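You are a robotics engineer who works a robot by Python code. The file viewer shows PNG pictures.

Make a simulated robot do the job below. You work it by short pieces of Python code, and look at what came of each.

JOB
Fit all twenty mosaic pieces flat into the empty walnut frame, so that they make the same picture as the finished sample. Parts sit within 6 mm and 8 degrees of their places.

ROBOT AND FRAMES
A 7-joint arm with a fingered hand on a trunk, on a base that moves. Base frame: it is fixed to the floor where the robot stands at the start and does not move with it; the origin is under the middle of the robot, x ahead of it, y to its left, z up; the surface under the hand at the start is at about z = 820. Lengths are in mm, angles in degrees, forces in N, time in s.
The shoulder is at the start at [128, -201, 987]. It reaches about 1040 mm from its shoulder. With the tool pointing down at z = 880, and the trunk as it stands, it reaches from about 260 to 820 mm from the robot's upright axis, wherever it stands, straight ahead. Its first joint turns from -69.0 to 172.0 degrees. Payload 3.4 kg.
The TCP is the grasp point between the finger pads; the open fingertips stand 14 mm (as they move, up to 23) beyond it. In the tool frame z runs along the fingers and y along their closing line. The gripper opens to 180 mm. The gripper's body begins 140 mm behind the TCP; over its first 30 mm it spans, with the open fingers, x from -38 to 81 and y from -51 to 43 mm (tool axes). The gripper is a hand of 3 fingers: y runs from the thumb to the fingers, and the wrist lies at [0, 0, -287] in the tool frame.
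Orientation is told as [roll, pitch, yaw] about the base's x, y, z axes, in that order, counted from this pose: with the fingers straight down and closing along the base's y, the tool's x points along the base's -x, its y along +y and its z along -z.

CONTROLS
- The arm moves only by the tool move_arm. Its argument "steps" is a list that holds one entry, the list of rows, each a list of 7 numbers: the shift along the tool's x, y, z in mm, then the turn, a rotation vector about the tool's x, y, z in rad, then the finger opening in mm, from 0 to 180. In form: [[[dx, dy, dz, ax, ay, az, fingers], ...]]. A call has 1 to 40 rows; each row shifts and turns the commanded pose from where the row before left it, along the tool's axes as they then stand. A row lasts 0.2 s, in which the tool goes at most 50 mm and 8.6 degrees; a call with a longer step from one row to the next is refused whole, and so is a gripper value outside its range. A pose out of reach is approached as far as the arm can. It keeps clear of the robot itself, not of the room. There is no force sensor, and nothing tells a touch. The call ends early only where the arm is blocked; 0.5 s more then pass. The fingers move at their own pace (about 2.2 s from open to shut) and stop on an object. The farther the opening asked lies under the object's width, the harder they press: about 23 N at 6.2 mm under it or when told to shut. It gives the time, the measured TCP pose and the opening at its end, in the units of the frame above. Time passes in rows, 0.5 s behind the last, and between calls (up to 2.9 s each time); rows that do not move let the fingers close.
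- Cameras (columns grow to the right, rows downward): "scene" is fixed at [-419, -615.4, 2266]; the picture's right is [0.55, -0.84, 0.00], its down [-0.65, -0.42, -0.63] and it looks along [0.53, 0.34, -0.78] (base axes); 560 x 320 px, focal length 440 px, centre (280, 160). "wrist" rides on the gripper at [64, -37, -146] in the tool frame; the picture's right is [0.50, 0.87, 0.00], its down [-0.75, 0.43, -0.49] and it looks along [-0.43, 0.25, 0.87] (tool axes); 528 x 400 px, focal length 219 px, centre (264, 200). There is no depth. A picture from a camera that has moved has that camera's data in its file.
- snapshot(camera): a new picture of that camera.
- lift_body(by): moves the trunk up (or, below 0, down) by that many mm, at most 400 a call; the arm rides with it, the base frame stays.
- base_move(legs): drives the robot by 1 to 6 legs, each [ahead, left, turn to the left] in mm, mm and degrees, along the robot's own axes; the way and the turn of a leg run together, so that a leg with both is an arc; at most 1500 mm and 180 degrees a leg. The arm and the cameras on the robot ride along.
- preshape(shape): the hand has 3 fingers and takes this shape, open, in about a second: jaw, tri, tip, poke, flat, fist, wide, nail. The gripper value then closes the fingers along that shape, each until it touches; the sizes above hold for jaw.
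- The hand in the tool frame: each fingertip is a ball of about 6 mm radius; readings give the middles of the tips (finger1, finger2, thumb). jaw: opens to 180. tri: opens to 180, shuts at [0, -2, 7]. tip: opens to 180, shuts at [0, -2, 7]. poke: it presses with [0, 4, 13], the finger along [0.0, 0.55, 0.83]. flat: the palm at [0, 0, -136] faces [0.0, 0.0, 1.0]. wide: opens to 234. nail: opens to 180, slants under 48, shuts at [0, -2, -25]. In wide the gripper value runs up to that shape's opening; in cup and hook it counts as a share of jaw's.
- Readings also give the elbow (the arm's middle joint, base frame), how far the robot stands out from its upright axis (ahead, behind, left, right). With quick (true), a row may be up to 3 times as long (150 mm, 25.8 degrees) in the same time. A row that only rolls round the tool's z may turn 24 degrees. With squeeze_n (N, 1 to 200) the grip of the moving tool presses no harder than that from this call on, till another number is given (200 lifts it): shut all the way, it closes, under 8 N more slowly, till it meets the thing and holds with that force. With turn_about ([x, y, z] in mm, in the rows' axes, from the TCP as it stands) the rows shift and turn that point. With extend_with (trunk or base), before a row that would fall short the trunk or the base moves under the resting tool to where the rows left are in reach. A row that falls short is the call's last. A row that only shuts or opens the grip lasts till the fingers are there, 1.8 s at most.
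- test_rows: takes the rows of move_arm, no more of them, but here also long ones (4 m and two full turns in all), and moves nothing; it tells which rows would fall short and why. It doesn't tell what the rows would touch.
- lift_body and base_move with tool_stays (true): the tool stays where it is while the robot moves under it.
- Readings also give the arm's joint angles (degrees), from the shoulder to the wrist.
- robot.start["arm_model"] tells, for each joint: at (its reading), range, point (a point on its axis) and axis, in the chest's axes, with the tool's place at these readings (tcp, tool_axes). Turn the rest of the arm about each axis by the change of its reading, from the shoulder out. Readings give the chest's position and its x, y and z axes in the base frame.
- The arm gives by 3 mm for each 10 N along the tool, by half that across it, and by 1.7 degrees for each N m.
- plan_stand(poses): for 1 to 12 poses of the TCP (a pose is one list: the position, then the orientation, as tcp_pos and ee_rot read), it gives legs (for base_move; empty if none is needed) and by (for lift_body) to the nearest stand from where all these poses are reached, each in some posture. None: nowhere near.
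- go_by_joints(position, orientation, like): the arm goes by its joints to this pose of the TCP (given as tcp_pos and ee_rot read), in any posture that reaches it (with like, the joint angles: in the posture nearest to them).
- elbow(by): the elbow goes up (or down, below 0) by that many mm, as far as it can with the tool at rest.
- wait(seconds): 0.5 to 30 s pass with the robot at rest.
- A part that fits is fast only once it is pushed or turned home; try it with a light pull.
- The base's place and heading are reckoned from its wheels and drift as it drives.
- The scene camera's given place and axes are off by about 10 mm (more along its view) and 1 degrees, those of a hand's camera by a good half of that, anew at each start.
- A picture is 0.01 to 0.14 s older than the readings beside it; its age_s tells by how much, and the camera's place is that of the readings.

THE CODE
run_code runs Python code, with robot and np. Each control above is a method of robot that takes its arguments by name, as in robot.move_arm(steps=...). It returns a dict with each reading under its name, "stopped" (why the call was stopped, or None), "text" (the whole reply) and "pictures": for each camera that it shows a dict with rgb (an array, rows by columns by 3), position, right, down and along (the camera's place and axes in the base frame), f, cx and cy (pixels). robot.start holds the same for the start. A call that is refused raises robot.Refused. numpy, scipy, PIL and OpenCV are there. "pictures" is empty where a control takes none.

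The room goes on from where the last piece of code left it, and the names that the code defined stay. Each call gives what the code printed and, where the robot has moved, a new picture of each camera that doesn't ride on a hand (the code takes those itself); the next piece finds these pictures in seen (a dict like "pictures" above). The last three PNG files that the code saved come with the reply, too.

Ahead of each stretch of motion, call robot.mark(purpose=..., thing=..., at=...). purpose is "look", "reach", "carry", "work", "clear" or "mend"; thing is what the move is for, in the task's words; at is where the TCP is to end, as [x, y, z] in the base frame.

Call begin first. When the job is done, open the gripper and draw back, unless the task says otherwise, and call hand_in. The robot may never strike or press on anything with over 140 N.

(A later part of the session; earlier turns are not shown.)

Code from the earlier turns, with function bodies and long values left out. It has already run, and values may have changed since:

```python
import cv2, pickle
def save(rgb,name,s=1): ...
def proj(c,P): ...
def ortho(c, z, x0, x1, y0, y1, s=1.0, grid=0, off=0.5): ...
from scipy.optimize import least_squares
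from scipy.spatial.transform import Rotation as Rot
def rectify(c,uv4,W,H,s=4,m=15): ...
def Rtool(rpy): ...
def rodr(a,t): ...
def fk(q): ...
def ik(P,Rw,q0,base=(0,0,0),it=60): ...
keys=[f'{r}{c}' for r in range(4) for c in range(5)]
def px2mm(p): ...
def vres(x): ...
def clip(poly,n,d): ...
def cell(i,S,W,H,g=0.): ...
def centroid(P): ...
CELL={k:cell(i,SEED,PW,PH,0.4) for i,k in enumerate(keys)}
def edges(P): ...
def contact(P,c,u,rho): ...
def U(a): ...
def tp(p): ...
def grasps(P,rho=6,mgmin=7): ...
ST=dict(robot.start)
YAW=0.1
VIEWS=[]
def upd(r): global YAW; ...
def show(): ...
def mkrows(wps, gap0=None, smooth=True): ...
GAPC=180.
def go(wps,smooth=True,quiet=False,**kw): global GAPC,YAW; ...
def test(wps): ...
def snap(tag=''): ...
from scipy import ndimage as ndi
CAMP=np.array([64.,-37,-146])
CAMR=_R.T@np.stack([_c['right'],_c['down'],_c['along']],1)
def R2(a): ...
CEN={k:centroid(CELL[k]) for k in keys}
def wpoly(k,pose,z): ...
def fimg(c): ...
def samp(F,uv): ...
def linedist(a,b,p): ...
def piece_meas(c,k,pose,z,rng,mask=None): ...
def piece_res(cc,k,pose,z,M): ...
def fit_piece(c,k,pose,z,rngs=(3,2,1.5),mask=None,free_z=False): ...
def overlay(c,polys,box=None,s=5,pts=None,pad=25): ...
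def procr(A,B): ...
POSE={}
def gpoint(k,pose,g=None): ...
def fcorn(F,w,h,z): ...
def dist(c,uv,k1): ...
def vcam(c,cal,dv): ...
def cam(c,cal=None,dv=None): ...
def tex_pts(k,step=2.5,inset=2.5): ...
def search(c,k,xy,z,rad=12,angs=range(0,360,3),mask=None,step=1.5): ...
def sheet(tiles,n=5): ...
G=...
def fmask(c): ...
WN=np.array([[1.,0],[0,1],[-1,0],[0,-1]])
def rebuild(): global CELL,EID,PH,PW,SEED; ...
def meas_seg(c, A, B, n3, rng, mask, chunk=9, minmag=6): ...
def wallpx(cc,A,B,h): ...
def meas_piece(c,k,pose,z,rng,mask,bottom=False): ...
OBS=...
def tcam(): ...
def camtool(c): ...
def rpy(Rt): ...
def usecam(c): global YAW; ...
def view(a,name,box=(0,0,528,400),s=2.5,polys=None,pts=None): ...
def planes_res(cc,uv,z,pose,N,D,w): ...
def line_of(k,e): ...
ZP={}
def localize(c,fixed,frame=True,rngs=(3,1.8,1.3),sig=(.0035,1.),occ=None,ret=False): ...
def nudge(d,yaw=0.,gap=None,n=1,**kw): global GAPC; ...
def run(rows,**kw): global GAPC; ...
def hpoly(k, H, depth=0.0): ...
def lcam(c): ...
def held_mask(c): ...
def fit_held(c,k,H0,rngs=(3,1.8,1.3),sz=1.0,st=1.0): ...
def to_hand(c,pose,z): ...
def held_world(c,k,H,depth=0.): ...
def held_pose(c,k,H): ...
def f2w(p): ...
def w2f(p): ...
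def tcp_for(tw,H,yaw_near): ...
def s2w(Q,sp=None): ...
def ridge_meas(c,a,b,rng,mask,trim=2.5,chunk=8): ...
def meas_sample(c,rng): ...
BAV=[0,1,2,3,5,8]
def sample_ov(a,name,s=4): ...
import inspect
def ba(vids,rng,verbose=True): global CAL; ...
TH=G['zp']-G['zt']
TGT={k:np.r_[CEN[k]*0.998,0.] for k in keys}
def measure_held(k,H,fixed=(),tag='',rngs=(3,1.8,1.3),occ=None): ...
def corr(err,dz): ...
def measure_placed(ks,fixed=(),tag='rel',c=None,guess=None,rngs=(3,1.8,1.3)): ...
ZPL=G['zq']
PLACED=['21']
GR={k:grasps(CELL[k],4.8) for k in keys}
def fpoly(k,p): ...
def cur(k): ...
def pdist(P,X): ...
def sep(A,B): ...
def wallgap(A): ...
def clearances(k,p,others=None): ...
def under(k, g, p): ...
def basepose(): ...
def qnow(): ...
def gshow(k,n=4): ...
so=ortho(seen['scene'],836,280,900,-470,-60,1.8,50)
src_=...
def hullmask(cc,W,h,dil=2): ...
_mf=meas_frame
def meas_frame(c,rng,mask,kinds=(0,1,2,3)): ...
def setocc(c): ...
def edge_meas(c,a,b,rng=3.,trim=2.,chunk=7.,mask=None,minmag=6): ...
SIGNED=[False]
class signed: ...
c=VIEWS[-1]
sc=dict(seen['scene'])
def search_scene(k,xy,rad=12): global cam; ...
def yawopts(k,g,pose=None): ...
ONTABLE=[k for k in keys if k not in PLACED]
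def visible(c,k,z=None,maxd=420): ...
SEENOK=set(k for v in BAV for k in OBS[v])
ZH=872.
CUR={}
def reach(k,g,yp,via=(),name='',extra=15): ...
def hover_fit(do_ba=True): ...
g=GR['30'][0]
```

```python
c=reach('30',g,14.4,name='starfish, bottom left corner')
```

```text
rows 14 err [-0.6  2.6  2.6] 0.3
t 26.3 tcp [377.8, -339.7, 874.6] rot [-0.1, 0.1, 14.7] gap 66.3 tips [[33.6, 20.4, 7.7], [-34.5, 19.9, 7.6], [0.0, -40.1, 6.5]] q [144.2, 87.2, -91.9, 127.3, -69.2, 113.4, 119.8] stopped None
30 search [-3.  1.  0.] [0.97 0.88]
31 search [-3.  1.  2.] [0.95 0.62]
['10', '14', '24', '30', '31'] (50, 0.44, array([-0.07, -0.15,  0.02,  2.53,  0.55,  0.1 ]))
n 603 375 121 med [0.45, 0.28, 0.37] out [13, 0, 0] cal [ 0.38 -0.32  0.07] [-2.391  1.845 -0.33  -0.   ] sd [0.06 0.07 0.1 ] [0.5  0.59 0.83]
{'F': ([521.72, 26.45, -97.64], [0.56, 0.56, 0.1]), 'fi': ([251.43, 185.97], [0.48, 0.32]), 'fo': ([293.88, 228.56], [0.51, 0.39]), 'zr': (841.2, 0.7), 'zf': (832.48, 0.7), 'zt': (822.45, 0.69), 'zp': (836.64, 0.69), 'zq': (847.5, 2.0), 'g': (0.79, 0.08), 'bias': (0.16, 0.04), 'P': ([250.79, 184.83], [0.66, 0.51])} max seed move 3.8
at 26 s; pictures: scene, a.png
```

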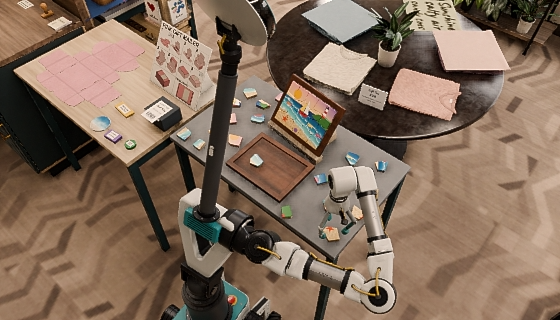

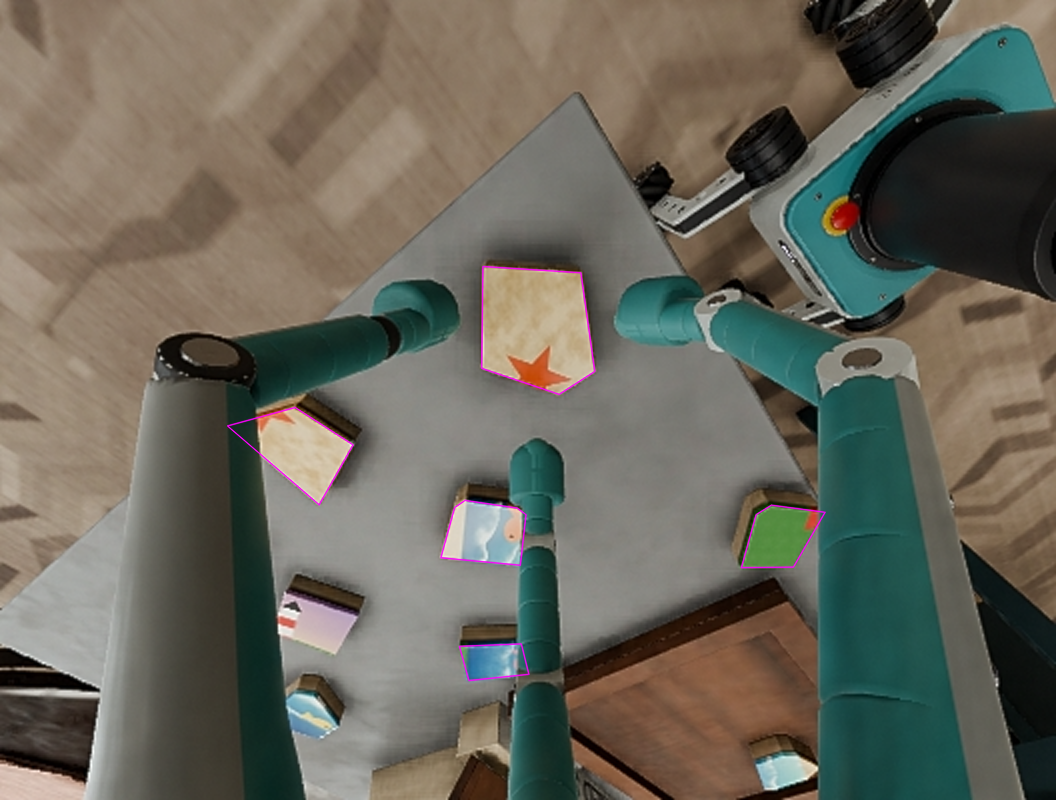

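```python
PL={}
def sync():
    for k in PLACED: POSE[k+'p']=f2w(PL[k]); ZP[k+'p']=G['zq']
vrel=VIEWS[-2]; print(vrel['tag'],localize(vrel,['01','02','20'])); PL['21']=w2f(fit_piece(vrel,'21',POSE['21p'],G['zq'],mask=fmask(vrel))[0]); sync(); print(PL['21']-TGT['21'])
def regrasp(k,g):
    # same finger directions, centre recomputed for the refined outline
    P=CELL[k]; us=[U(g['th']+120*i) for i in range(3)]; c=g['c'].copy(); dl=np.array(g.get('dl',[0,0,0.]))
    for it in range(40):
        r=np.array([contact(P,c,u,4.8)[0] for u in us])+dl; c=c+0.5*sum((r[i]-r.mean())*us[i] for i in range(3))
    return dict(g,c=c,r=r.max())
HZ=-5.3
def descend():
    k=CUR['k']; g=CUR['g']=regrasp(k,CUR['g']); usecam(VIEWS[-1]); gp=gpoint(k,POSE[k],g); y=POSE[k][2]+g['th']-30; y+=120*round((YAW-y)/120); zg=G['zp']-HZ
    go([(*gp,zg+8,y,GAPC,14),(*gp,zg,y,GAPC,6)],quiet=True)
    Hw=np.r_[R2(-y)@(POSE[k][:2]-gp),HZ,POSE[k][2]-y,0,0]; CUR['Hw']=Hw; return check_low()
def check_low():
    k=CUR['k']; Hw=CUR['Hw']; c=snap('low'+k); c['dv']=VIEWS[-2]['dv']*0.7; setocc(c); vis=[o for o in ONTABLE if o in SEENOK and visible(c,o)]; OBS[len(VIEWS)-1]=vis
    L=localize(c,vis,rngs=(4,2.5,1.4)); H=to_hand(c,POSE[k],G['zp']); d=H-Hw; d[3]=(d[3]+180)%360-180; CUR['d']=d; print('low',L,'offset in hand',d[:4].round(2),'tips z',c['tips'][:,2]); return d
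def close(sq=4):
    k=CUR['k']; d=CUR['d']; rows=[]
    if abs(d[2])>0.7 or np.linalg.norm(d[:2])>1.5 or abs(d[3])>2: rows=nudge(np.r_[R2(YAW)@d[:2],d[2]],d[3]); print('corrected on closing')
    run(rows+nudge([0,0,0],gap=0),squeeze_n=sq); c=snap('grip'+k); c['dv']=VIEWS[-2]['dv'].copy()
    H,n,e=fit_held(c,k,CUR['Hw'],rngs=(5,3,1.8,1.3),sz=1.5,st=2); CUR['H']=H; dd=H-CUR['Hw']; dd[3]=(dd[3]+180)%360-180; print('held',H.round(2),'vs plan',dd.round(2),n,round(e,2))
    view(len(VIEWS)-1,'a.png',box=(190,120,350,270),s=5,polys=[held_world(c,k,H)],pts=proj(tcam(),c['tips'])); return c
d=descend()
if np.linalg.norm(d[:2])<4 and abs(d[2])<3: c=close()
```

```text
rel (114, 0.25, array([ 0.05, -0.03, -0.01,  0.25, -0.21, -0.53]))
[ 1.6167173   0.62748494 -0.73725581]
low (44, 0.19, array([-0.1 , -0.05, -0.04, -0.09, -0.05, -0.74])) offset in hand [1.47 2.42 1.82 0.18] tips z [7.7 7.6 6.5]
corrected on closing
t 29.1 tcp [378.6, -342.6, 842.5] rot [0.3, 0.4, 14.5] gap 49.7 tips [[26.5, 15.7, 6.7], [-26.8, 15.6, 7.2], [-0.3, -29.5, 6.3]] q [140.7, 90.1, -93.2, 129.3, -72.6, 110.3, 117.8] stopped None
held [-0.85  1.54 -5.59 26.34 -0.26 -0.74] vs plan [ 0.41  1.21 -0.29  0.34 -0.26 -0.74] 37 0.13
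at 29 s; pictures: scene, a.png
```

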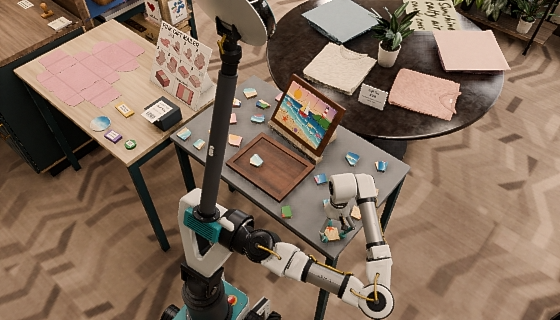

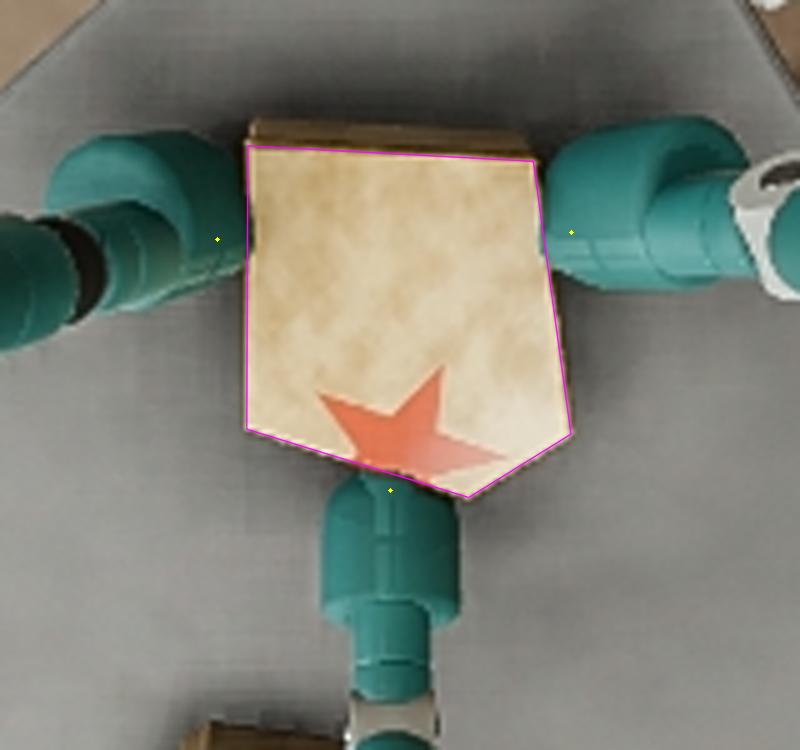

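```python
CMD=dict(P=np.array(ST['tcp_pos'],float),R=Rtool(ST['ee_rot'])); _mv=robot.move_arm; CLOG=[]
def mv(rows,**kw):
    r=_mv(steps=[rows],**kw)
    for w in rows: CMD['P']=CMD['P']+CMD['R']@np.array(w[:3]); CMD['R']=CMD['R']@Rot.from_rotvec(w[3:6]).as_matrix()
    CLOG.append((len(VIEWS),CMD['P'].copy(),CMD['R'].copy(),np.array(r['tcp_pos']),np.array(r['joint angles']))); return r
def run(rows,**kw):
    global GAPC
    r=mv(rows,**kw); upd(r); GAPC=rows[-1][6]
    print('t',ST['t'],'tcp',ST['tcp_pos'],'gap',ST['finger_gap'],'tips',ST['fingertips'],ST['stopped'] or ''); return r
def go(wps,smooth=True,quiet=False,**kw):
    global YAW,GAPC
    rows,S=mkrows(wps,smooth=smooth)
    for i in range(0,len(rows),40):
        r=mv(rows[i:i+40],**kw); YAW=S[min(i+40,len(rows)),3]; upd(r)
        if r['stopped']: print('STOPPED',r['text']); break
    GAPC=float(wps[-1][4])
    if not quiet: print('rows',len(rows),'err',(np.array(ST['tcp_pos'])-wps[-1][:3]).round(1),round(YAW-wps[-1][3],1),'t',ST['t'],'gap',ST['finger_gap'],'q',ST['joint angles'])
    return r
def lag(c):
    P,Rt=camtool(c); return (P-CMD['P']).round(2),np.degrees(Rot.from_matrix(Rt@CMD['R'].T).as_rotvec()).round(2)
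def track(c,ks,occ=None,sig=(0.7,0.7,1.0),rngs=(2.5,1.5,1.2)):
    cc=cam(c); m=fmask(c)|(occ if occ is not None else False); out={}
    for k in ks:
        p0=f2w(PL[k]); p=p0.copy(); M=[]
        if not visible(c,k+'p',G['zq'],330): continue
        with signed():
            for rng in rngs:
                M=piece_meas(c,k,p,G['zq'],rng,m)
                if len(M)<3: break
                def f(v):
                    r=(-piece_res(cc,k,v,G['zq'],M)-G['bias'])/0.25; return np.r_[np.sign(r)*np.sqrt(4*np.log1p(r*r/4)),(v-p0)/sig]
                s=least_squares(f,p); p=s.x
        if len(M)>=3:
            out[k]=(w2f(p),len(M),len(set(M[:,0])),float(np.median(abs(s.fun[:-3])))*0.25); c.setdefault('tpts',[]).extend(M[:,1:3])
    return out
def measure_held(tag='',upd_pl=True):
    k=CUR['k']; c=snap(tag+k)
    if np.linalg.norm(VIEWS[-2]['position']-c['position'])<30: c['dv']=VIEWS[-2].get('dv',np.zeros(6))*0.5
    with signed(): H,n,e=fit_held(c,k,CUR['H'],sz=0.6,st=1.)
    dH=H-CUR['H']; CUR['H']=H; lc=lcam(c); m=np.zeros((400,528),np.uint8)
    cv2.fillConvexPoly(m,cv2.convexHull(np.vstack([proj(lc,hpoly(k,H)),proj(lc,hpoly(k,H,TH))]).astype(np.int32)),1); c['occ']=cv2.dilate(m,np.ones((3,3),np.uint8))>0
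    setocc(c); vis=[o for o in ONTABLE if o!=k and o in SEENOK and visible(c,o,maxd=380)]; OBS[len(VIEWS)-1]=vis
    L=localize(c,vis,occ=c['occ'],rngs=(4,2.2,1.3)); pose,zt=held_pose(c,k,H); p=w2f(pose); CUR['p']=p; CUR['hb']=zt-G['zq']
    T=track(c,PLACED,c['occ']); ch={o:((v[0]-PL[o]).round(1).tolist(),v[1]) for o,v in T.items() if np.linalg.norm(CEN[o]-CEN[k])<85}
    if upd_pl:
        for o,v in T.items():
            if v[1]>=8 and v[2]>=2 and v[3]<0.25 and np.linalg.norm(CEN[o]-CEN[k])<85: PL[o]=v[0]
        sync()
    print(tag,'loc',L,'lag',*lag(c),'\n  H',H.round(2),'dH',dH[:4].round(1),n,round(e,2),'\n  off nominal',(p-TGT[k]).round(2),'height',round(CUR['hb'],1),'clear',clearances(k,p),'\n  nbr change',ch)
    return c
def showframe(c,name='a.png',held=True,box=(130,70,410,310),s=4):
    polys=[wpoly(o,f2w(PL[o]),G['zq']) for o in PLACED if visible(c,o+'p',G['zq'])]+([held_world(c,CUR['k'],CUR['H'])] if held else [])
    save(overlay(c,polys,box=list(box),s=s,pts=c.get('pts')),name)
def carry(off=(0,0,0),via=(),dyaw=None,hb=None):
    k=CUR['k']; H=CUR['H']; c=VIEWS[-1]; usecam(c); P=np.array(ST['tcp_pos']); tw=f2w(TGT[k]+off); tp_,ty=tcp_for(tw,H,dyaw); hb=TH+3.5 if hb is None else hb; zh=G['zq']+hb-H[2]
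    if k in ONTABLE: ONTABLE.remove(k)
    robot.mark(purpose='carry',thing='mosaic piece (%s)'%CUR['name'],at=[float(tp_[0]),float(tp_[1]),float(zh-8)])
    pts=[P[:2]]+[np.array(v[:2],float) for v in via]+[tp_]; Ls=np.cumsum([0]+[np.linalg.norm(b-a) for a,b in zip(pts[:-1],pts[1:])]); u0=(pts[1]-pts[0])/Ls[1]; u1=(pts[-1]-pts[-2])/(Ls[-1]-Ls[-2]); Y=lambda s:YAW+(ty-YAW)*s/Ls[-1]
    w=[(P[0],P[1],866,YAW,0,12),(*(pts[0]+u0*25),890,Y(20),0,28)]+[(v[0],v[1],v[2] if len(v)>2 else 895,Y(Ls[i+1]),0,42) for i,v in enumerate(via)]+[(*(tp_-u1*22),895,Y(Ls[-1]-12),0,42),(*tp_,zh+9,ty,0,22),(*tp_,zh,ty,0,8)]
    t=test(w)
    if 'every row' not in t: print(t); return
    go(w); c=measure_held('over'); showframe(c); return c
c=carry(off=(0,0,0),dyaw=236)
```

```text
rows 32 err [ 1.  -0.8  2.5] -0.1 t 36.0 gap 49.7 q [128.3, 7.5, -81.9, 94.9, -72.7, 98.2, -56.0]
over loc (87, 0.94, array([-0.16, -0.14, -0.23,  1.41, -0.09, -1.03])) lag [-1.14 -0.9  -0.96] [ 0.03 -0.35  0.13] 
  H [-2.26  1.6  -5.2  26.97 -1.48 -2.04] dH [-1.4  0.1  0.4  0.6] 37 0.13 
  off nominal [-0.5   2.65  0.48] height 20.6 clear {'21': 2.0, 'L': 0.67, 'B': 3.92} 
  nbr change {'21': ([0.2, 0.5, -0.0], 14)}
at 36 s; pictures: scene, a.png
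```

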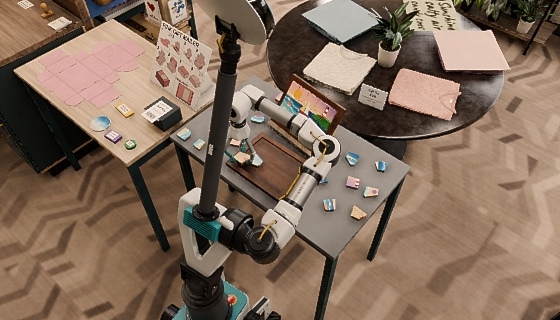

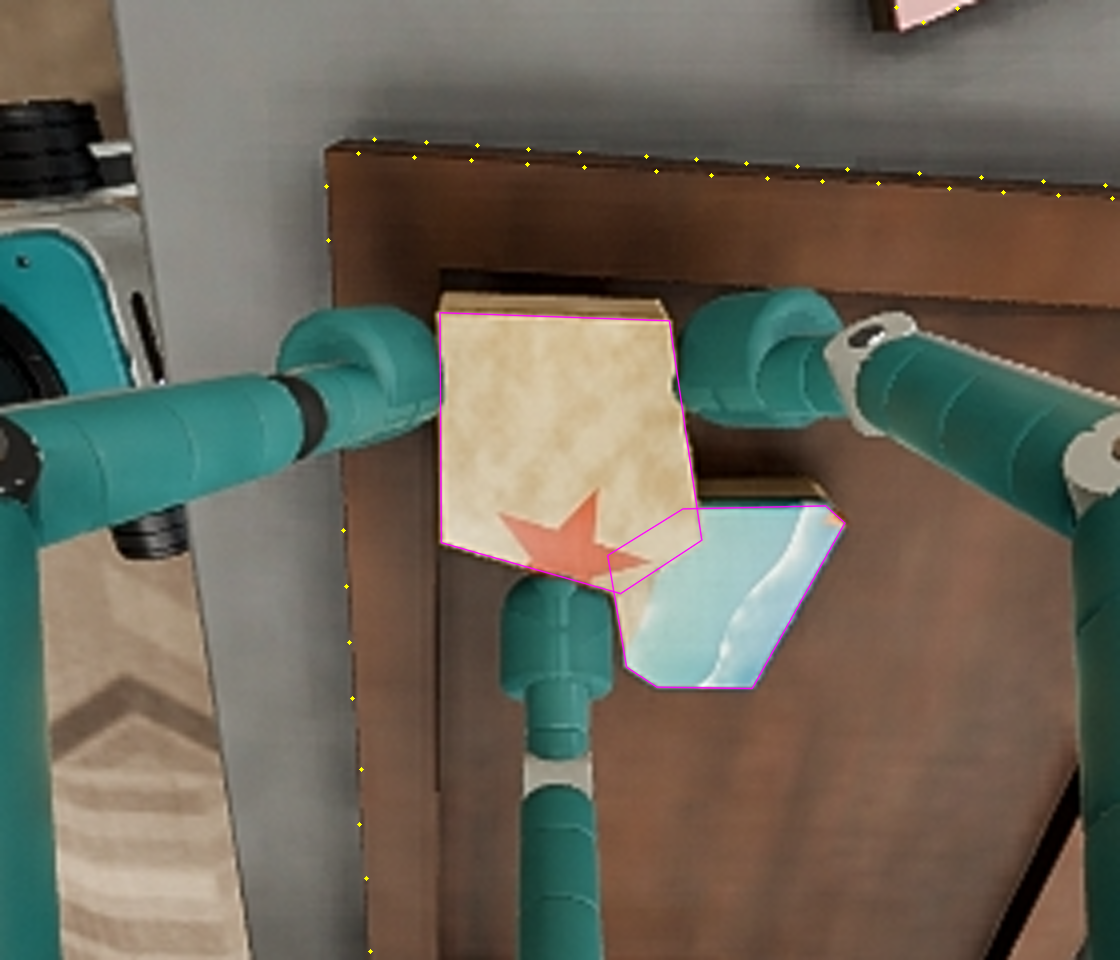

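```python
a=len(VIEWS)-1; arel=[i for i,v in enumerate(VIEWS) if v is vrel][0]; OBS[arel]=['21p','01','02','20']; OBS[a]=OBS[a]+['21p']; BAV+=[a,arel]
for rng in (2.5,1.8,1.3): ba(BAV,rng,rng<1.5)
PL['21']=w2f(POSE['21p']); sync(); print(PL['21']-TGT['21'],OBS[a],localize(c,OBS[a],occ=c['occ']))
with signed(): H,n,e=fit_held(c,'30',CUR['H'],sz=3,st=5)
print(H,n,e); pose,zt=held_pose(c,'30',H); print(w2f(pose)-TGT['30'],zt-G['zq'],clearances('30',w2f(pose)))
view(a,'a.png',pts=c['pts'])
```

```text
n 692 534 121 med [0.46, 0.33, 0.37] out [15, 0, 0] cal [ 0.33 -0.3   0.07] [-2.307  1.784 -0.15   0.   ] sd [0.06 0.07 0.09] [0.39 0.47 0.76]
{'F': ([521.42, 26.61, -97.61], [0.37, 0.36, 0.09]), 'fi': ([251.77, 185.74], [0.4, 0.28]), 'fo': ([293.85, 228.29], [0.42, 0.34]), 'zr': (841.38, 0.66), 'zf': (832.66, 0.66), 'zt': (822.38, 0.65), 'zp': (836.51, 0.65), 'zq': (848.14, 0.67), 'g': (0.79, 0.07), 'bias': (0.15, 0.03), 'P': ([250.87, 184.82], [0.64, 0.5])} max seed move 4.0
[ 1.73119143  0.56446681 -0.93940553] ['01', '21p'] (97, 0.53, array([ 0.02, -0.12, -0.18,  0.35, -0.07,  0.23]))
[-2.24754481  1.81532195 -5.04958831 26.91611738 -1.98410677 -2.32287202] 37 0.10000673672530391
[-0.68251666  2.0375281   0.44072731] 21.078083936509415 {'21': 2.08, 'L': 0.62, 'B': 3.21}
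at 36 s; pictures: a.png
```

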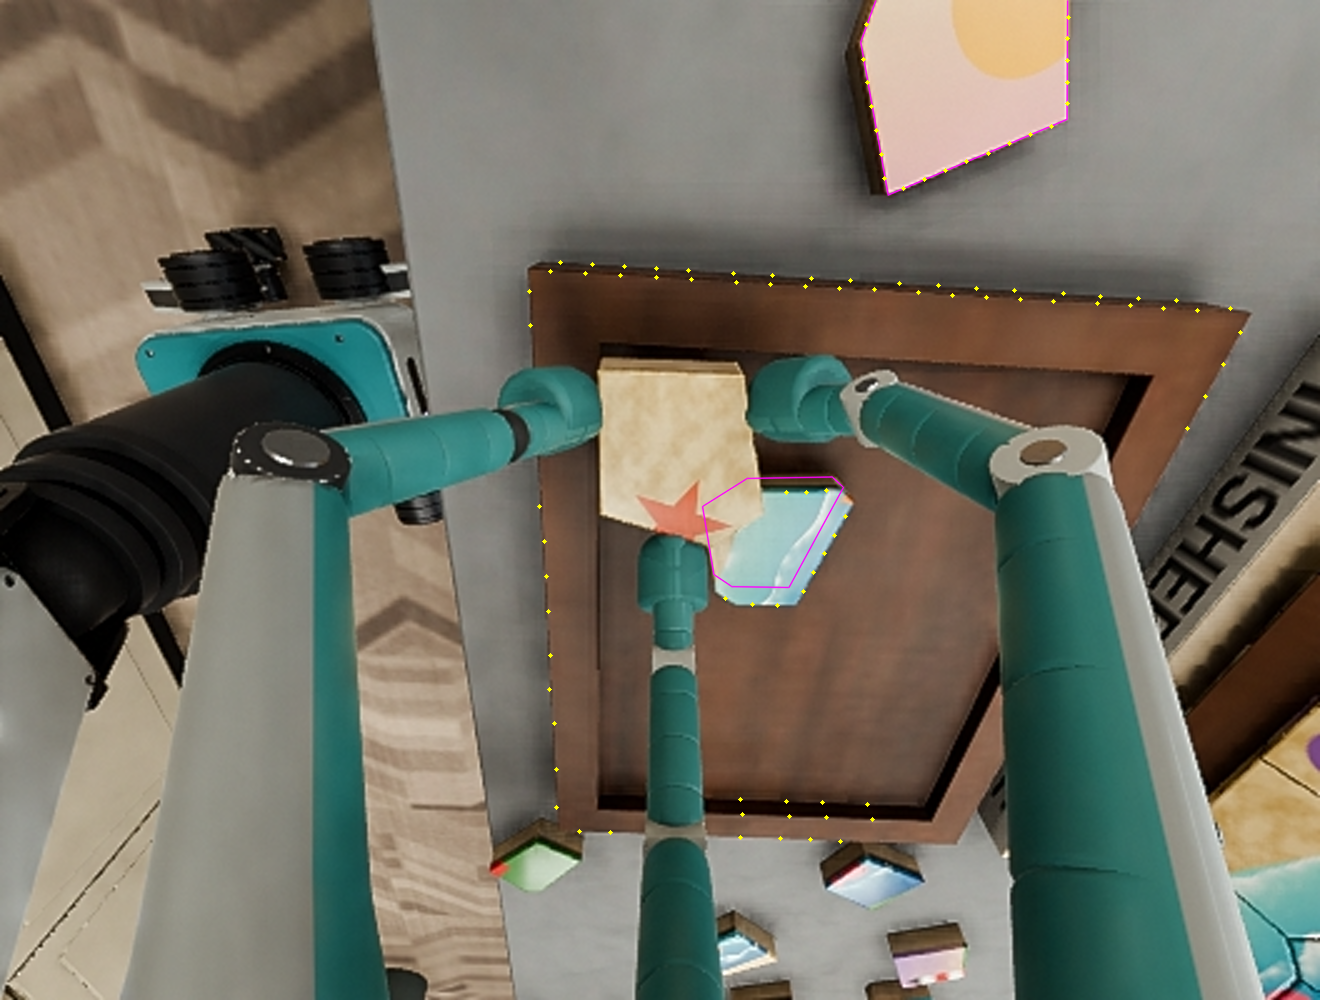

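```python
TH=G['zp']-G['zt']
def adjust(off,height,tag='adj',n=None,gain=1.0,show=True):
    k=CUR['k']; err=CUR['p']-TGT[k]-np.array(off,float); dz=height-CUR['hb']; H=CUR['H']; dy=-err[2]
    d=-R2(G['F'][2])@err[:2]-(R2(YAW+dy)-R2(YAW))@H[:2]; n=n or max(1,int(np.ceil(abs(dz)/5))); P0=camtool(VIEWS[-1])[0]
    run(nudge(np.r_[d*gain,dz],dy*gain,n=n)); c=measure_held(tag); print('  cmd',np.r_[d,dz].round(2),'got',(camtool(c)[0]-P0).round(2))
    if show: showframe(c)
    return c
CUR['H']=H; CUR['p']=w2f(pose); CUR['hb']=zt-G['zq']
c=adjust((0.3,0.3,0),10.5)
```

```text
t 37.0 tcp [465.2, 131.0, 863.8] gap 49.1 tips [[26.8, 16.6, 7.3], [-25.8, 16.5, 6.3], [-0.3, -29.5, 6.3]] 
adj loc (74, 0.65, array([ 0.46,  0.21, -0.08,  1.57, -2.01,  0.7 ])) lag [-2.55 -0.71  0.34] [0.42 0.47 0.09] 
  H [-1.96  1.94 -5.25 26.67 -2.18 -2.2 ] dH [ 0.3  0.1 -0.2 -0.2] 36 0.08 
  off nominal [ 0.96 -0.3  -0.34] height 10.5 clear {'21': 4.8, 'L': 2.25, 'B': 0.97} 
  nbr change {'21': ([2.3, 0.9, -0.2], 17)}
  cmd [ -1.86  -0.72 -10.58] got [ -2.3   -1.06 -10.29]
at 37 s; pictures: scene, a.png
```

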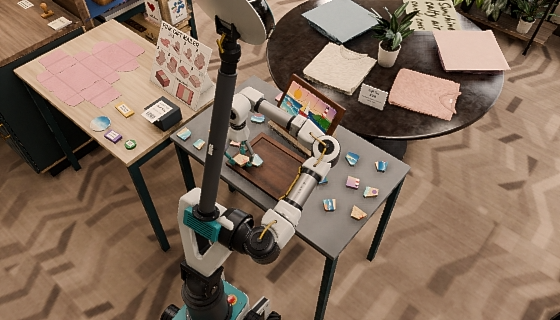

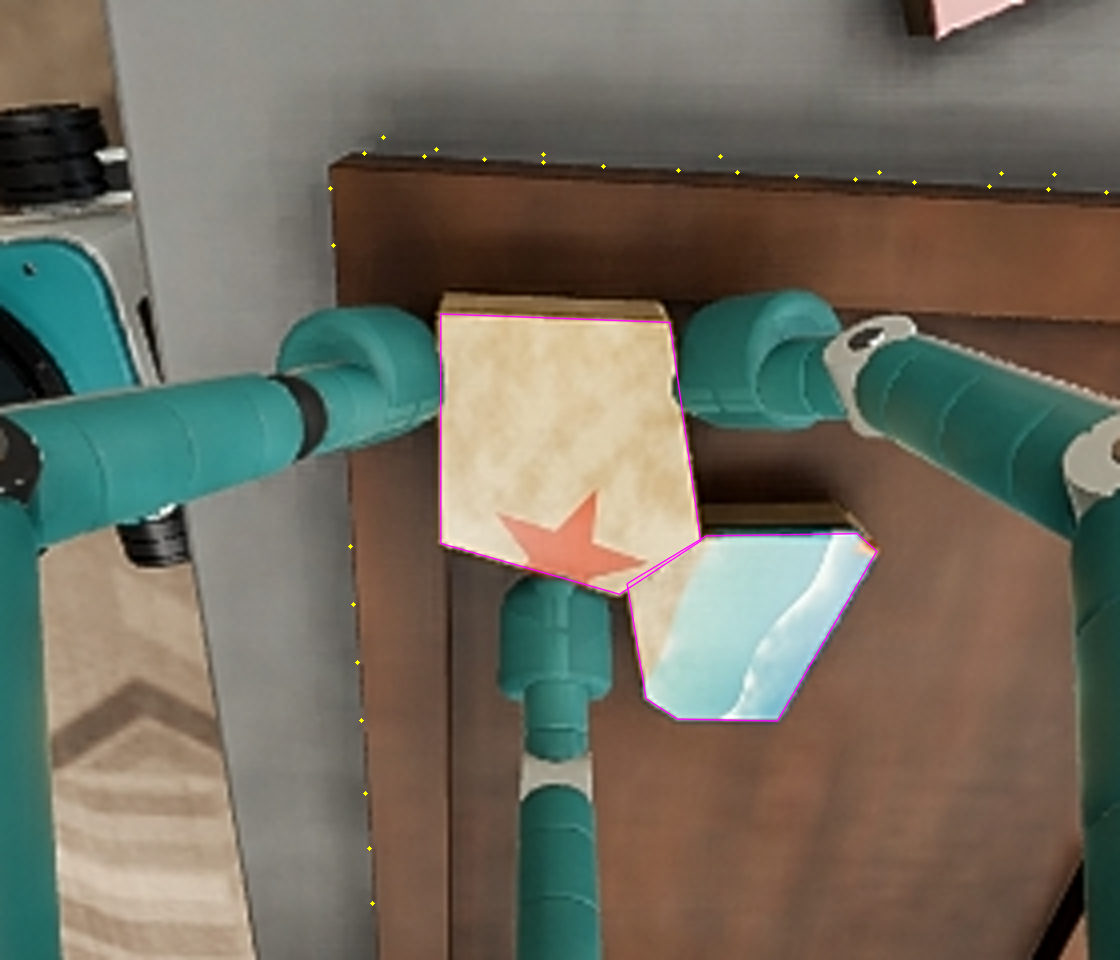

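```python
src_=inspect.getsource(edge_meas).replace("if SIGNED[0]: g=g*(dg.sum(1)>0)","if POL[0] is not None: g=g*(dg@POL[0]>0)\n        elif SIGNED[0]: g=g*(dg.sum(1)>0)"); POL=[None]; exec(src_)
src_=inspect.getsource(_mf).replace("def meas_frame(","def _mf(").replace("                out+=[(j,kind","                POL[0]=np.array([(-1,-1,-1),(1,1,1),(1,0,0) if vis else (1,0,-1),(-1,-1,-1)][kind],float)\n                out+=[(j,kind").replace("min(rng,max(1.2,wp*0.6)) if vis else rng","rng").replace("    return out","    POL[0]=None\n    return out"); exec(src_)
_loc=localize
def localize(c,fixed,frame=True,rngs=(3,1.8,1.3),sig=(.003,1.),occ=None):
    m=fmask(c) if occ is None else fmask(c)|occ
    for rng in rngs:
        rec=[]
        for k in fixed:
            z=G['zq'] if len(k)>2 else G['zp']; SIGNED[0]=len(k)>2
            for e,bt,u,v,w in meas_piece(c,k[:2],POSE[k],z,rng,m):
                n,d=line_of(k[:2],e); rec.append((u,v,z,*POSE[k],*n,d+G['bias']/w,w/(0.6 if len(k)>2 else 0.3)))
            SIGNED[0]=False
        if frame:
            for j,kd,u,v,w in meas_frame(c,rng,m):
                rec.append((u,v,[G['zr'],G['zf'],G['zr'],G['zt']][kd],*G['F'],*WN[j],(G['fi'] if kd<2 else G['fo'])[j%2]/2,w/[.3,.4,.3,.5][kd]))
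        A=np.array(rec); sc_=4*max(1,rng/1.3)**2
        def f(dv):
            r=planes_res(cam(c,None,dv),A[:,:2],A[:,2],A[:,3:6],A[:,6:8],A[:,8],A[:,9]); return np.r_[np.sign(r)*np.sqrt(sc_*np.log1p(r*r/sc_)),dv[:3]/sig[0],dv[3:]/sig[1]]
        s=least_squares(f,c.get('dv',np.zeros(6)),x_scale=[.003]*3+[1]*3); c['dv']=s.x
    c['pts']=A[:,:2]
    return len(A),float(np.median(abs(s.fun[:-6])).round(2)),int((abs(s.fun[:-6])>2.2).sum()),(s.x*[57.3,57.3,57.3,1,1,1]).round(2)
def measure_held(tag='',upd_pl=True,c=None):
    k=CUR['k']
    if c is None: c=snap(tag+k)
    with signed(): H,n,e=fit_held(c,k,CUR['H'],sz=0.8,st=1.5)
    dH=H-CUR['H']; CUR['H']=H; lc=lcam(c); m=np.zeros((400,528),np.uint8)
    cv2.fillConvexPoly(m,cv2.convexHull(np.vstack([proj(lc,hpoly(k,H)),proj(lc,hpoly(k,H,TH))]).astype(np.int32)),1); c['occ']=cv2.dilate(m,np.ones((3,3),np.uint8))>0
    c['dv']=np.zeros(6); setocc(c); vis=[o for o in ONTABLE if o!=k and o in SEENOK and visible(c,o,maxd=380)]; OBS[len(VIEWS)-1]=vis
    pl=[o+'p' for o in PLACED if visible(c,o+'p',G['zq'],330)]
    localize(c,vis+pl,occ=c['occ'],rngs=(5,3)); setocc(c); L=localize(c,vis+pl,occ=c['occ'],rngs=(1.8,1.3)); pose,zt=held_pose(c,k,H); p=w2f(pose); CUR['p']=p; CUR['hb']=zt-G['zq']
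    T=track(c,PLACED,c['occ']); near=lambda o:np.linalg.norm(CEN[o]-CEN[k])<85; ch={o:((v[0]-PL[o]).round(1).tolist(),v[1]) for o,v in T.items() if near(o)}
    if upd_pl:
        for o,v in T.items():
            if v[1]>=8 and v[2]>=2 and v[3]<0.25 and near(o): PL[o]=v[0]
        sync()
    print(tag,'loc',L,'lag',*lag(c),'\n  H',H.round(2),'dH',dH[:4].round(1),n,round(e,2),'\n  off nominal',(p-TGT[k]).round(2),'height',round(CUR['hb'],1),'clear',clearances(k,p),'\n  nbr change',ch)
    return c
PL['21']=TGT['21']+[1.73,0.56,-0.94]; sync()
c=measure_held('re',c=VIEWS[-1]); showframe(c)
```

```text
re loc (104, 0.49, 1, array([ 0.1 , -0.15, -0.07, -0.03,  1.68, -0.11])) lag [-3.23  2.04 -0.06] [0.05 0.11 0.1 ] 
  H [-1.95  1.95 -5.27 26.66 -2.19 -2.22] dH [ 0.  0. -0. -0.] 36 0.08 
  off nominal [-1.6  -1.25 -0.34] height 10.1 clear {'21': 5.09, 'L': -0.31, 'B': 0.02} 
  nbr change {'21': ([0.0, 0.1, -0.1], 18)}
at 37 s; pictures: a.png
```

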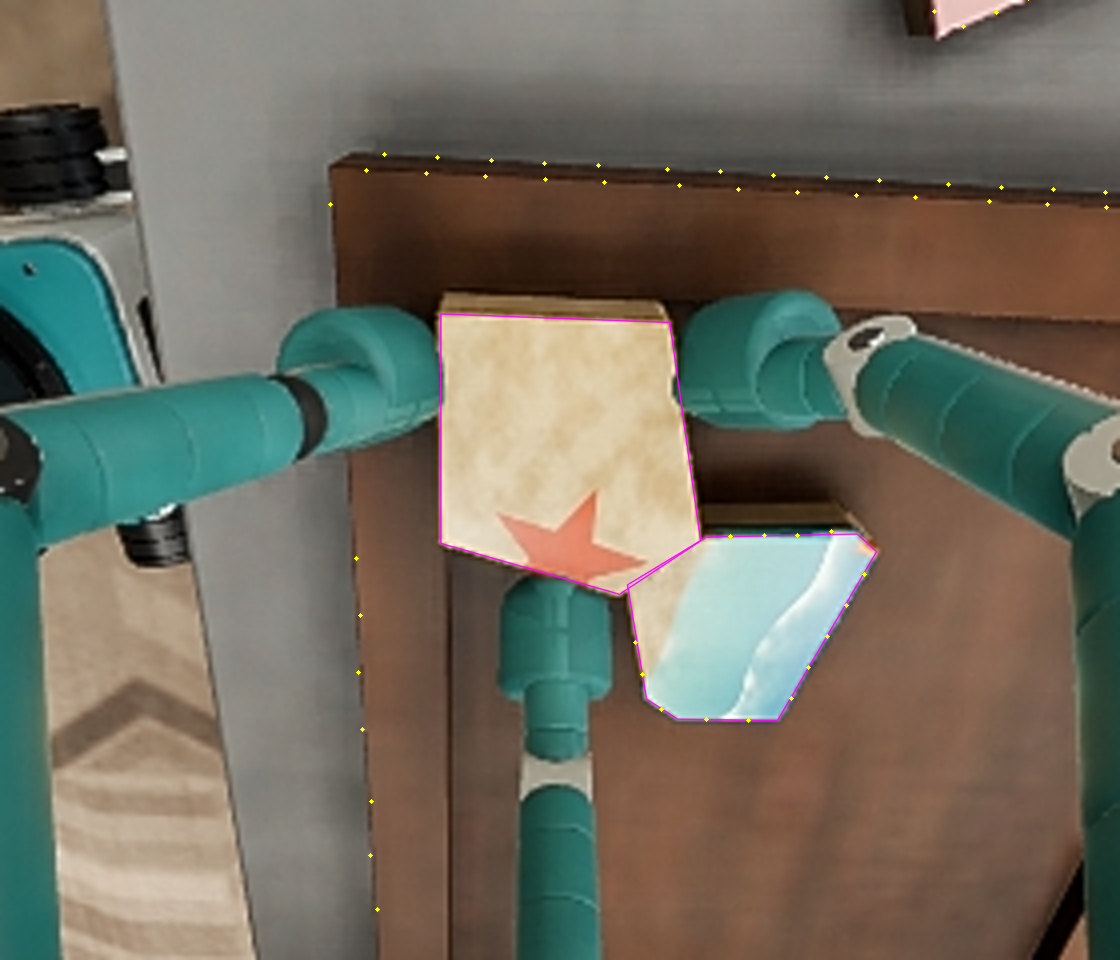

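```python
c=measure_held('again'); print(c['position'],VIEWS[-2]['position'])
for i in range(len(VIEWS)-7,len(VIEWS)):
    v=VIEWS[i]; Rt=v['R']@CAMR.T; print(v['tag'],'move reading',v['tcp'],'picture reading',(v['position']-Rt@CAMP).round(1),'vision',camtool(v)[0].round(1),v['age_s'])
print(ST['chest position'],ST['robot x, y, heading'],ST['elbow'],ST['joint angles'],ST['trunk travel left (down, up)'])
for l in CLOG: print(l[0],l[1].round(1),l[3],l[4])
```

```text
again loc (104, 0.48, 1, array([ 0.09, -0.14, -0.07, -0.  ,  1.67, -0.11])) lag [-3.21  2.03 -0.06] [0.05 0.11 0.1 ] 
  H [-1.95  1.95 -5.29 26.66 -2.19 -2.24] dH [ 0.  0. -0. -0.] 36 0.08 
  off nominal [-1.58 -1.22 -0.34] height 10.1 clear {'21': 5.09, 'L': -0.29, 'B': 0.05} 
  nbr change {'21': ([0.0, 0.0, 0.0], 18)}
[ 470.6  204.6 1010. ] [ 470.6  204.6 1010. ]
rel move reading [502.3  85.9 861. ] picture reading [502.9  86.2 861.3] vision [503.   86.2 861. ] 0.05
hov30 move reading [ 377.8 -339.7  874.6] picture reading [ 377.6 -338.8  873.8] vision [ 378.7 -338.9  874.1] 0.041
low30 move reading [ 377.4 -343.3  840.2] picture reading [ 376.1 -344.2  840.9] vision [ 376.1 -344.5  840.1] 0.02
grip30 move reading [ 378.6 -342.6  842.5] picture reading [ 377.7 -342.7  840.9] vision [ 377.8 -343.1  840.1] 0.034
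over30 move reading [466.8 131.1 873.3] picture reading [466.5 131.5 874.1] vision [466.9 131.5 874.3] 0.032
adj30 move reading [465.2 131.  863.8] picture reading [463.7 131.2 863.9] vision [463.9 133.1 863.6] 0.046
again30 move reading [465.2 131.  863.8] picture reading [463.7 131.2 863.9] vision [463.9 133.1 863.6] 0.046
[116.5, -1.1, 993.0] [-2.2, -3.0, 0.2] [497.4, -217.1, 1096.0] [127.4, 7.1, -82.5, 95.3, -73.2, 97.5, -54.9] [-100.0, 442.0]
21 [469.1 131.9 874.3] [466.8 131.1 873.3] [128.3   7.5 -81.9  94.9 -72.7  98.2 -56. ]
22 [467.1 131.1 863.7] [465.2 131.  863.8] [127.4   7.1 -82.5  95.3 -73.2  97.5 -54.9]
at 37 s; pictures: none, as the robot has not moved
```

```python
c=adjust((0.3,0.3,0),9.6)
```

```text
t 37.8 tcp [465.5, 129.4, 862.4] gap 49.1 tips [[26.8, 16.6, 7.3], [-25.8, 16.5, 6.3], [-0.3, -29.5, 6.3]] 
adj loc (102, 0.49, 0, array([-0.02, -0.2 , -0.04, -0.81,  1.71,  0.  ])) lag [-2.67  1.45 -1.2 ] [0.03 0.13 0.18] 
  H [-1.96  1.96 -5.24 26.68 -2.18 -2.21] dH [-0.  0.  0.  0.] 35 0.08 
  off nominal [0.8  0.93 0.1 ] height 8.5 clear {'21': 1.77, 'L': 2.2, 'B': 2.26} 
  nbr change {'21': ([-0.3, 0.3, 0.0], 17)}
  cmd [ 1.26 -2.08 -0.51] got [ 1.8  -2.67 -1.66]
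at 38 s; pictures: scene, a.png
```

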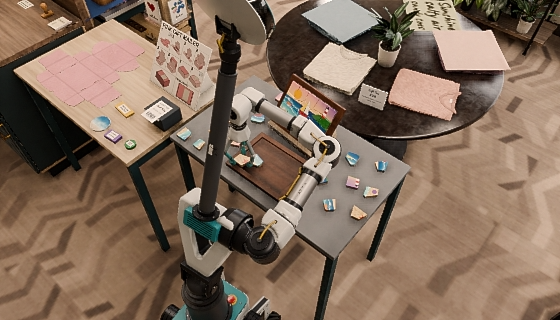

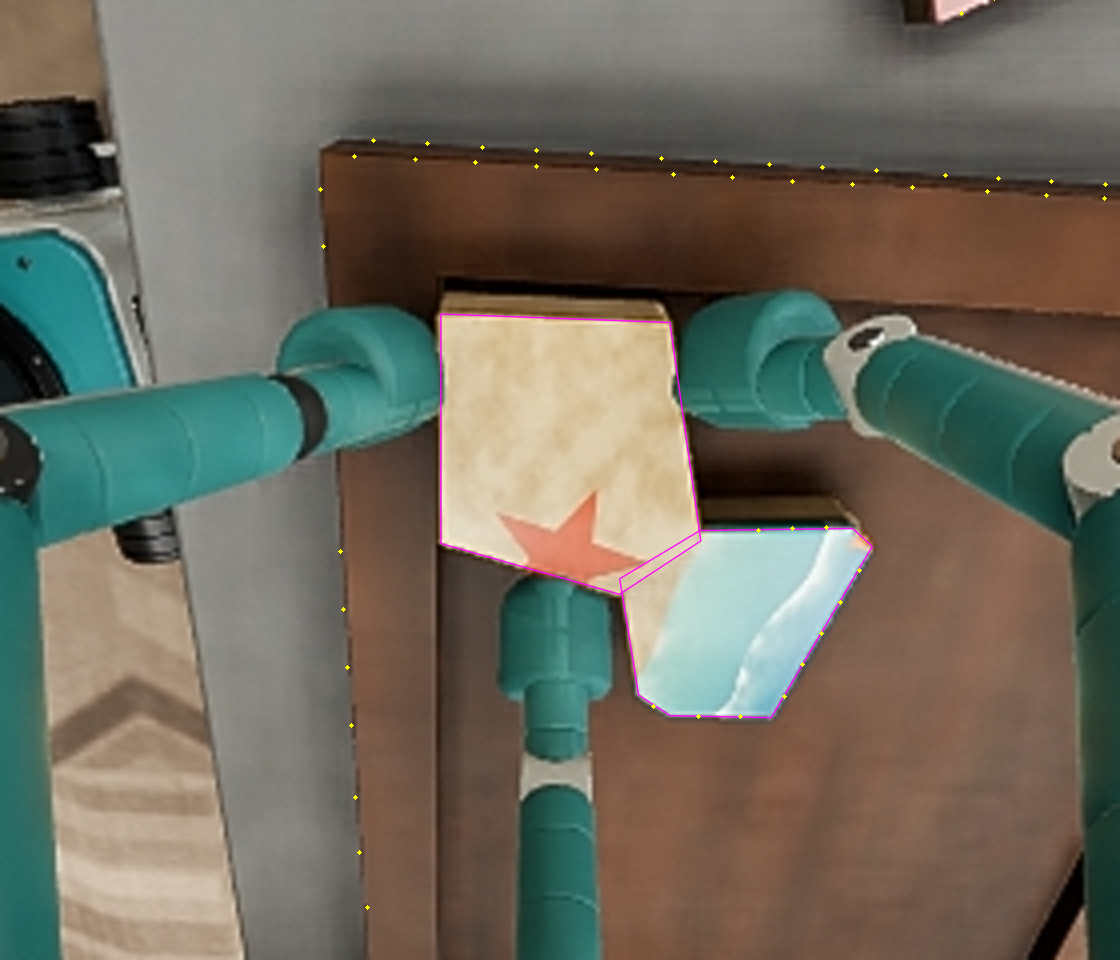

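```python
def insert(off,height,tag='ins',pre=0.65,gain=1.0):
    # down first, then the sideways part
    k=CUR['k']; err=CUR['p']-TGT[k]-np.array(off,float); dz=height-CUR['hb']; H=CUR['H']; dy=-err[2]
    d=(-R2(G['F'][2])@err[:2]-(R2(YAW+dy)-R2(YAW))@H[:2])*gain; P0=camtool(VIEWS[-1])[0]
    run(nudge([0,0,dz*pre],0,n=max(1,int(np.ceil(abs(dz*pre)/4))))+nudge(np.r_[d,dz*(1-pre)],dy,n=max(1,int(np.ceil(np.linalg.norm(d)/3))))); c=measure_held(tag); print('  cmd',np.r_[d,dz].round(2),'got',(camtool(c)[0]-P0).round(2)); showframe(c); return c
c=insert((0,0,0),4.5)
```

```text
t 38.5 tcp [465.5, 130.4, 860.1] gap 49.1 tips [[26.8, 16.6, 7.3], [-25.8, 16.5, 6.3], [-0.3, -29.5, 6.3]] 
ins loc (105, 0.48, 0, array([ 0.02, -0.18, -0.05,  0.33,  1.48, -0.75])) lag [-2.56  1.39  0.45] [0.03 0.11 0.39] 
  H [-1.96  1.95 -5.27 26.59 -2.7  -2.33] dH [-0.  -0.  -0.  -0.1] 36 0.12 
  off nominal [0.01 0.06 0.13] height 6.1 clear {'21': 3.16, 'L': 1.4, 'B': 1.38} 
  nbr change {'21': ([0.2, -0.0, 0.3], 17)}
  cmd [-0.81  0.92 -4.  ] got [-0.69  0.87 -2.36]
at 38 s; pictures: scene, a.png
```

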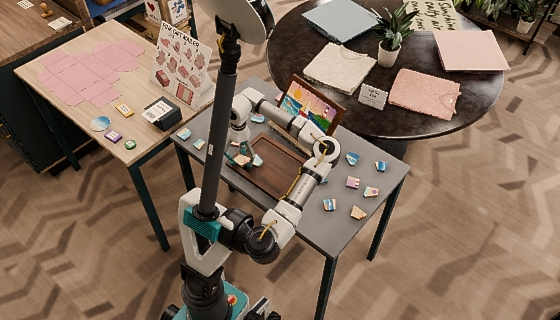

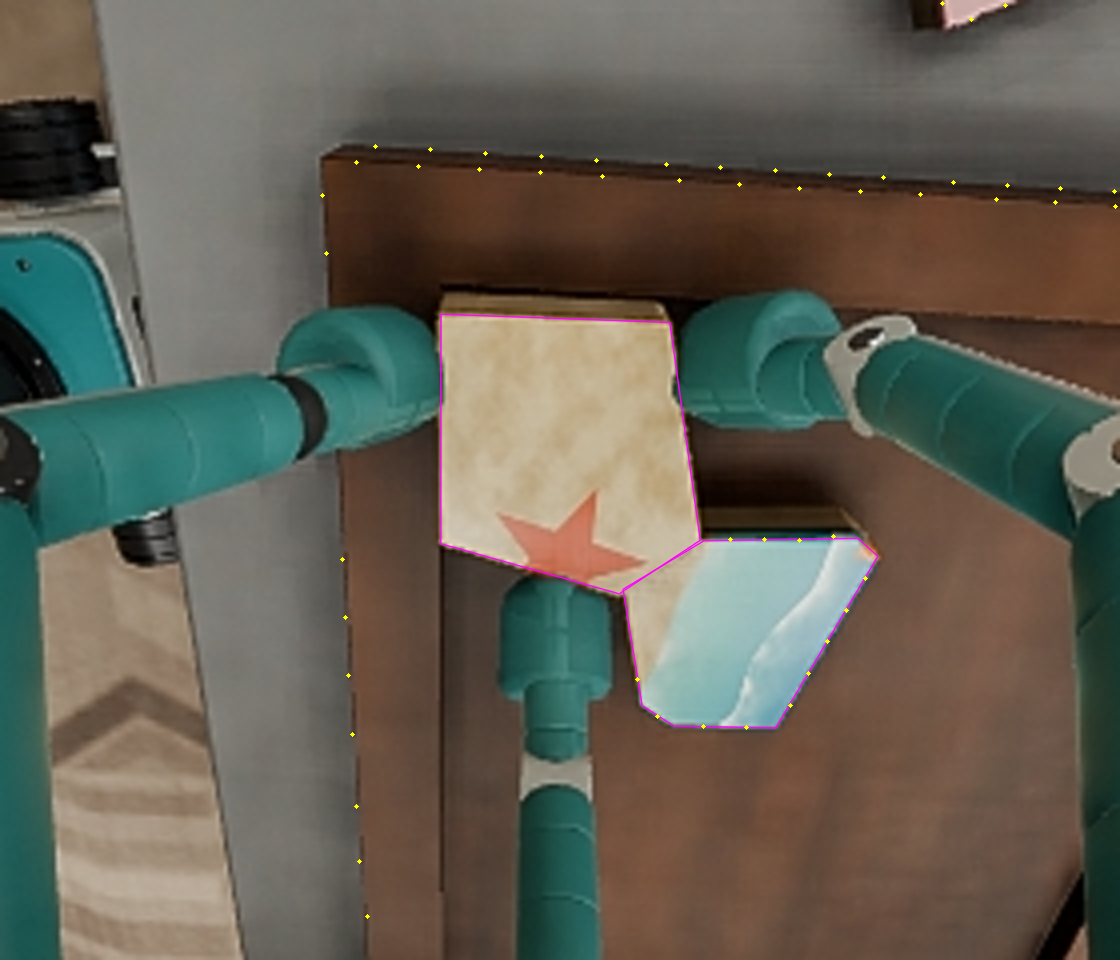

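```python
def release(dz=0.,extra=9,d=(0,0)):
    k=CUR['k']; robot.mark(purpose='clear',thing='mosaic piece (%s)'%CUR['name'],at=[float(v) for v in ST['tcp_pos']]); op=ST['finger_gap']+extra
    run((nudge([*(R2(G['F'][2])@np.array(d,float)),dz]) if dz or any(d) else [])+nudge([0,0,0],gap=op)); before=CUR['p'].copy(); PL[k]=before.copy()
    if k not in PLACED: PLACED.append(k)
    sync(); c=look('rel'+k,new=k); sh=PL[k]-before; print('drop shift',sh.round(2),'in hand',(R2(G['F'][2]-YAW)@sh[:2]).round(2)); return c
def look(tag,new=None,c=None,box=(130,70,410,310),s=4):
    if c is None: c=snap(tag)
    c['dv']=np.zeros(6); setocc(c); vis=[o for o in ONTABLE if o in SEENOK and visible(c,o,maxd=380)]; OBS[len(VIEWS)-1]=vis
    pl=[o+'p' for o in PLACED if o!=new and visible(c,o+'p',G['zq'],330)]
    localize(c,vis+pl,rngs=(5,3)); setocc(c); L=localize(c,vis+pl,rngs=(1.8,1.3)); print(tag,'loc',L,'lag',*lag(c))
    if new:
        T=track(c,[new],sig=(4,4,5),rngs=(4.5,2.5,1.5,1.2)); PL[new]=T[new][0]; sync()
        with signed(): H,n,e=fit_held(c,new,to_hand(c,POSE[new+'p'],G['zq']),rngs=(1.8,1.3),sz=4,st=6)
        print('  flat check: top',round(held_pose(c,new,H)[1]-G['zq'],2),'tilt',H[4:].round(1),n,round(e,2))
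    T=track(c,PLACED,sig=(1,1,1.5))
    for o,v in T.items():
        ok=v[1]>=8 and v[2]>=3 and v[3]<0.25; ch=v[0]-PL[o]
        if ok: PL[o]=v[0]
        if o==new or abs(ch).max()>0.45: print('  ',o,'off',(v[0]-TGT[o]).round(2),'change',ch.round(1),v[1:3],round(v[3],2),'' if ok else 'NOT USED')
    sync()
    if new: print('  clear',clearances(new,PL[new]))
    showframe(c,held=False,box=box,s=s); return c
c=release(-1.)
```

```text
t 39.7 tcp [466.1, 130.8, 859.0] gap 58.0 tips [[29.9, 17.5, 7.7], [-29.8, 18.9, 7.1], [0.1, -34.7, 6.0]] 
rel30 loc (107, 0.53, 0, array([-0.11, -0.17, -0.07, -0.46,  1.27,  0.52])) lag [-2.18  1.37  0.43] [0.02 0.12 0.38]
  flat check: top -0.01 tilt [ 0.7 -0. ] 36 0.08
   30 off [-0.23  0.54 -1.06] change [-0. -0. -0.] (22, 5) 0.09 
  clear {'21': 2.88, 'L': 0.76, 'B': 1.57}
drop shift [-0.24  0.48 -1.19] in hand [-0.43  0.32]
at 40 s; pictures: scene, a.png
```

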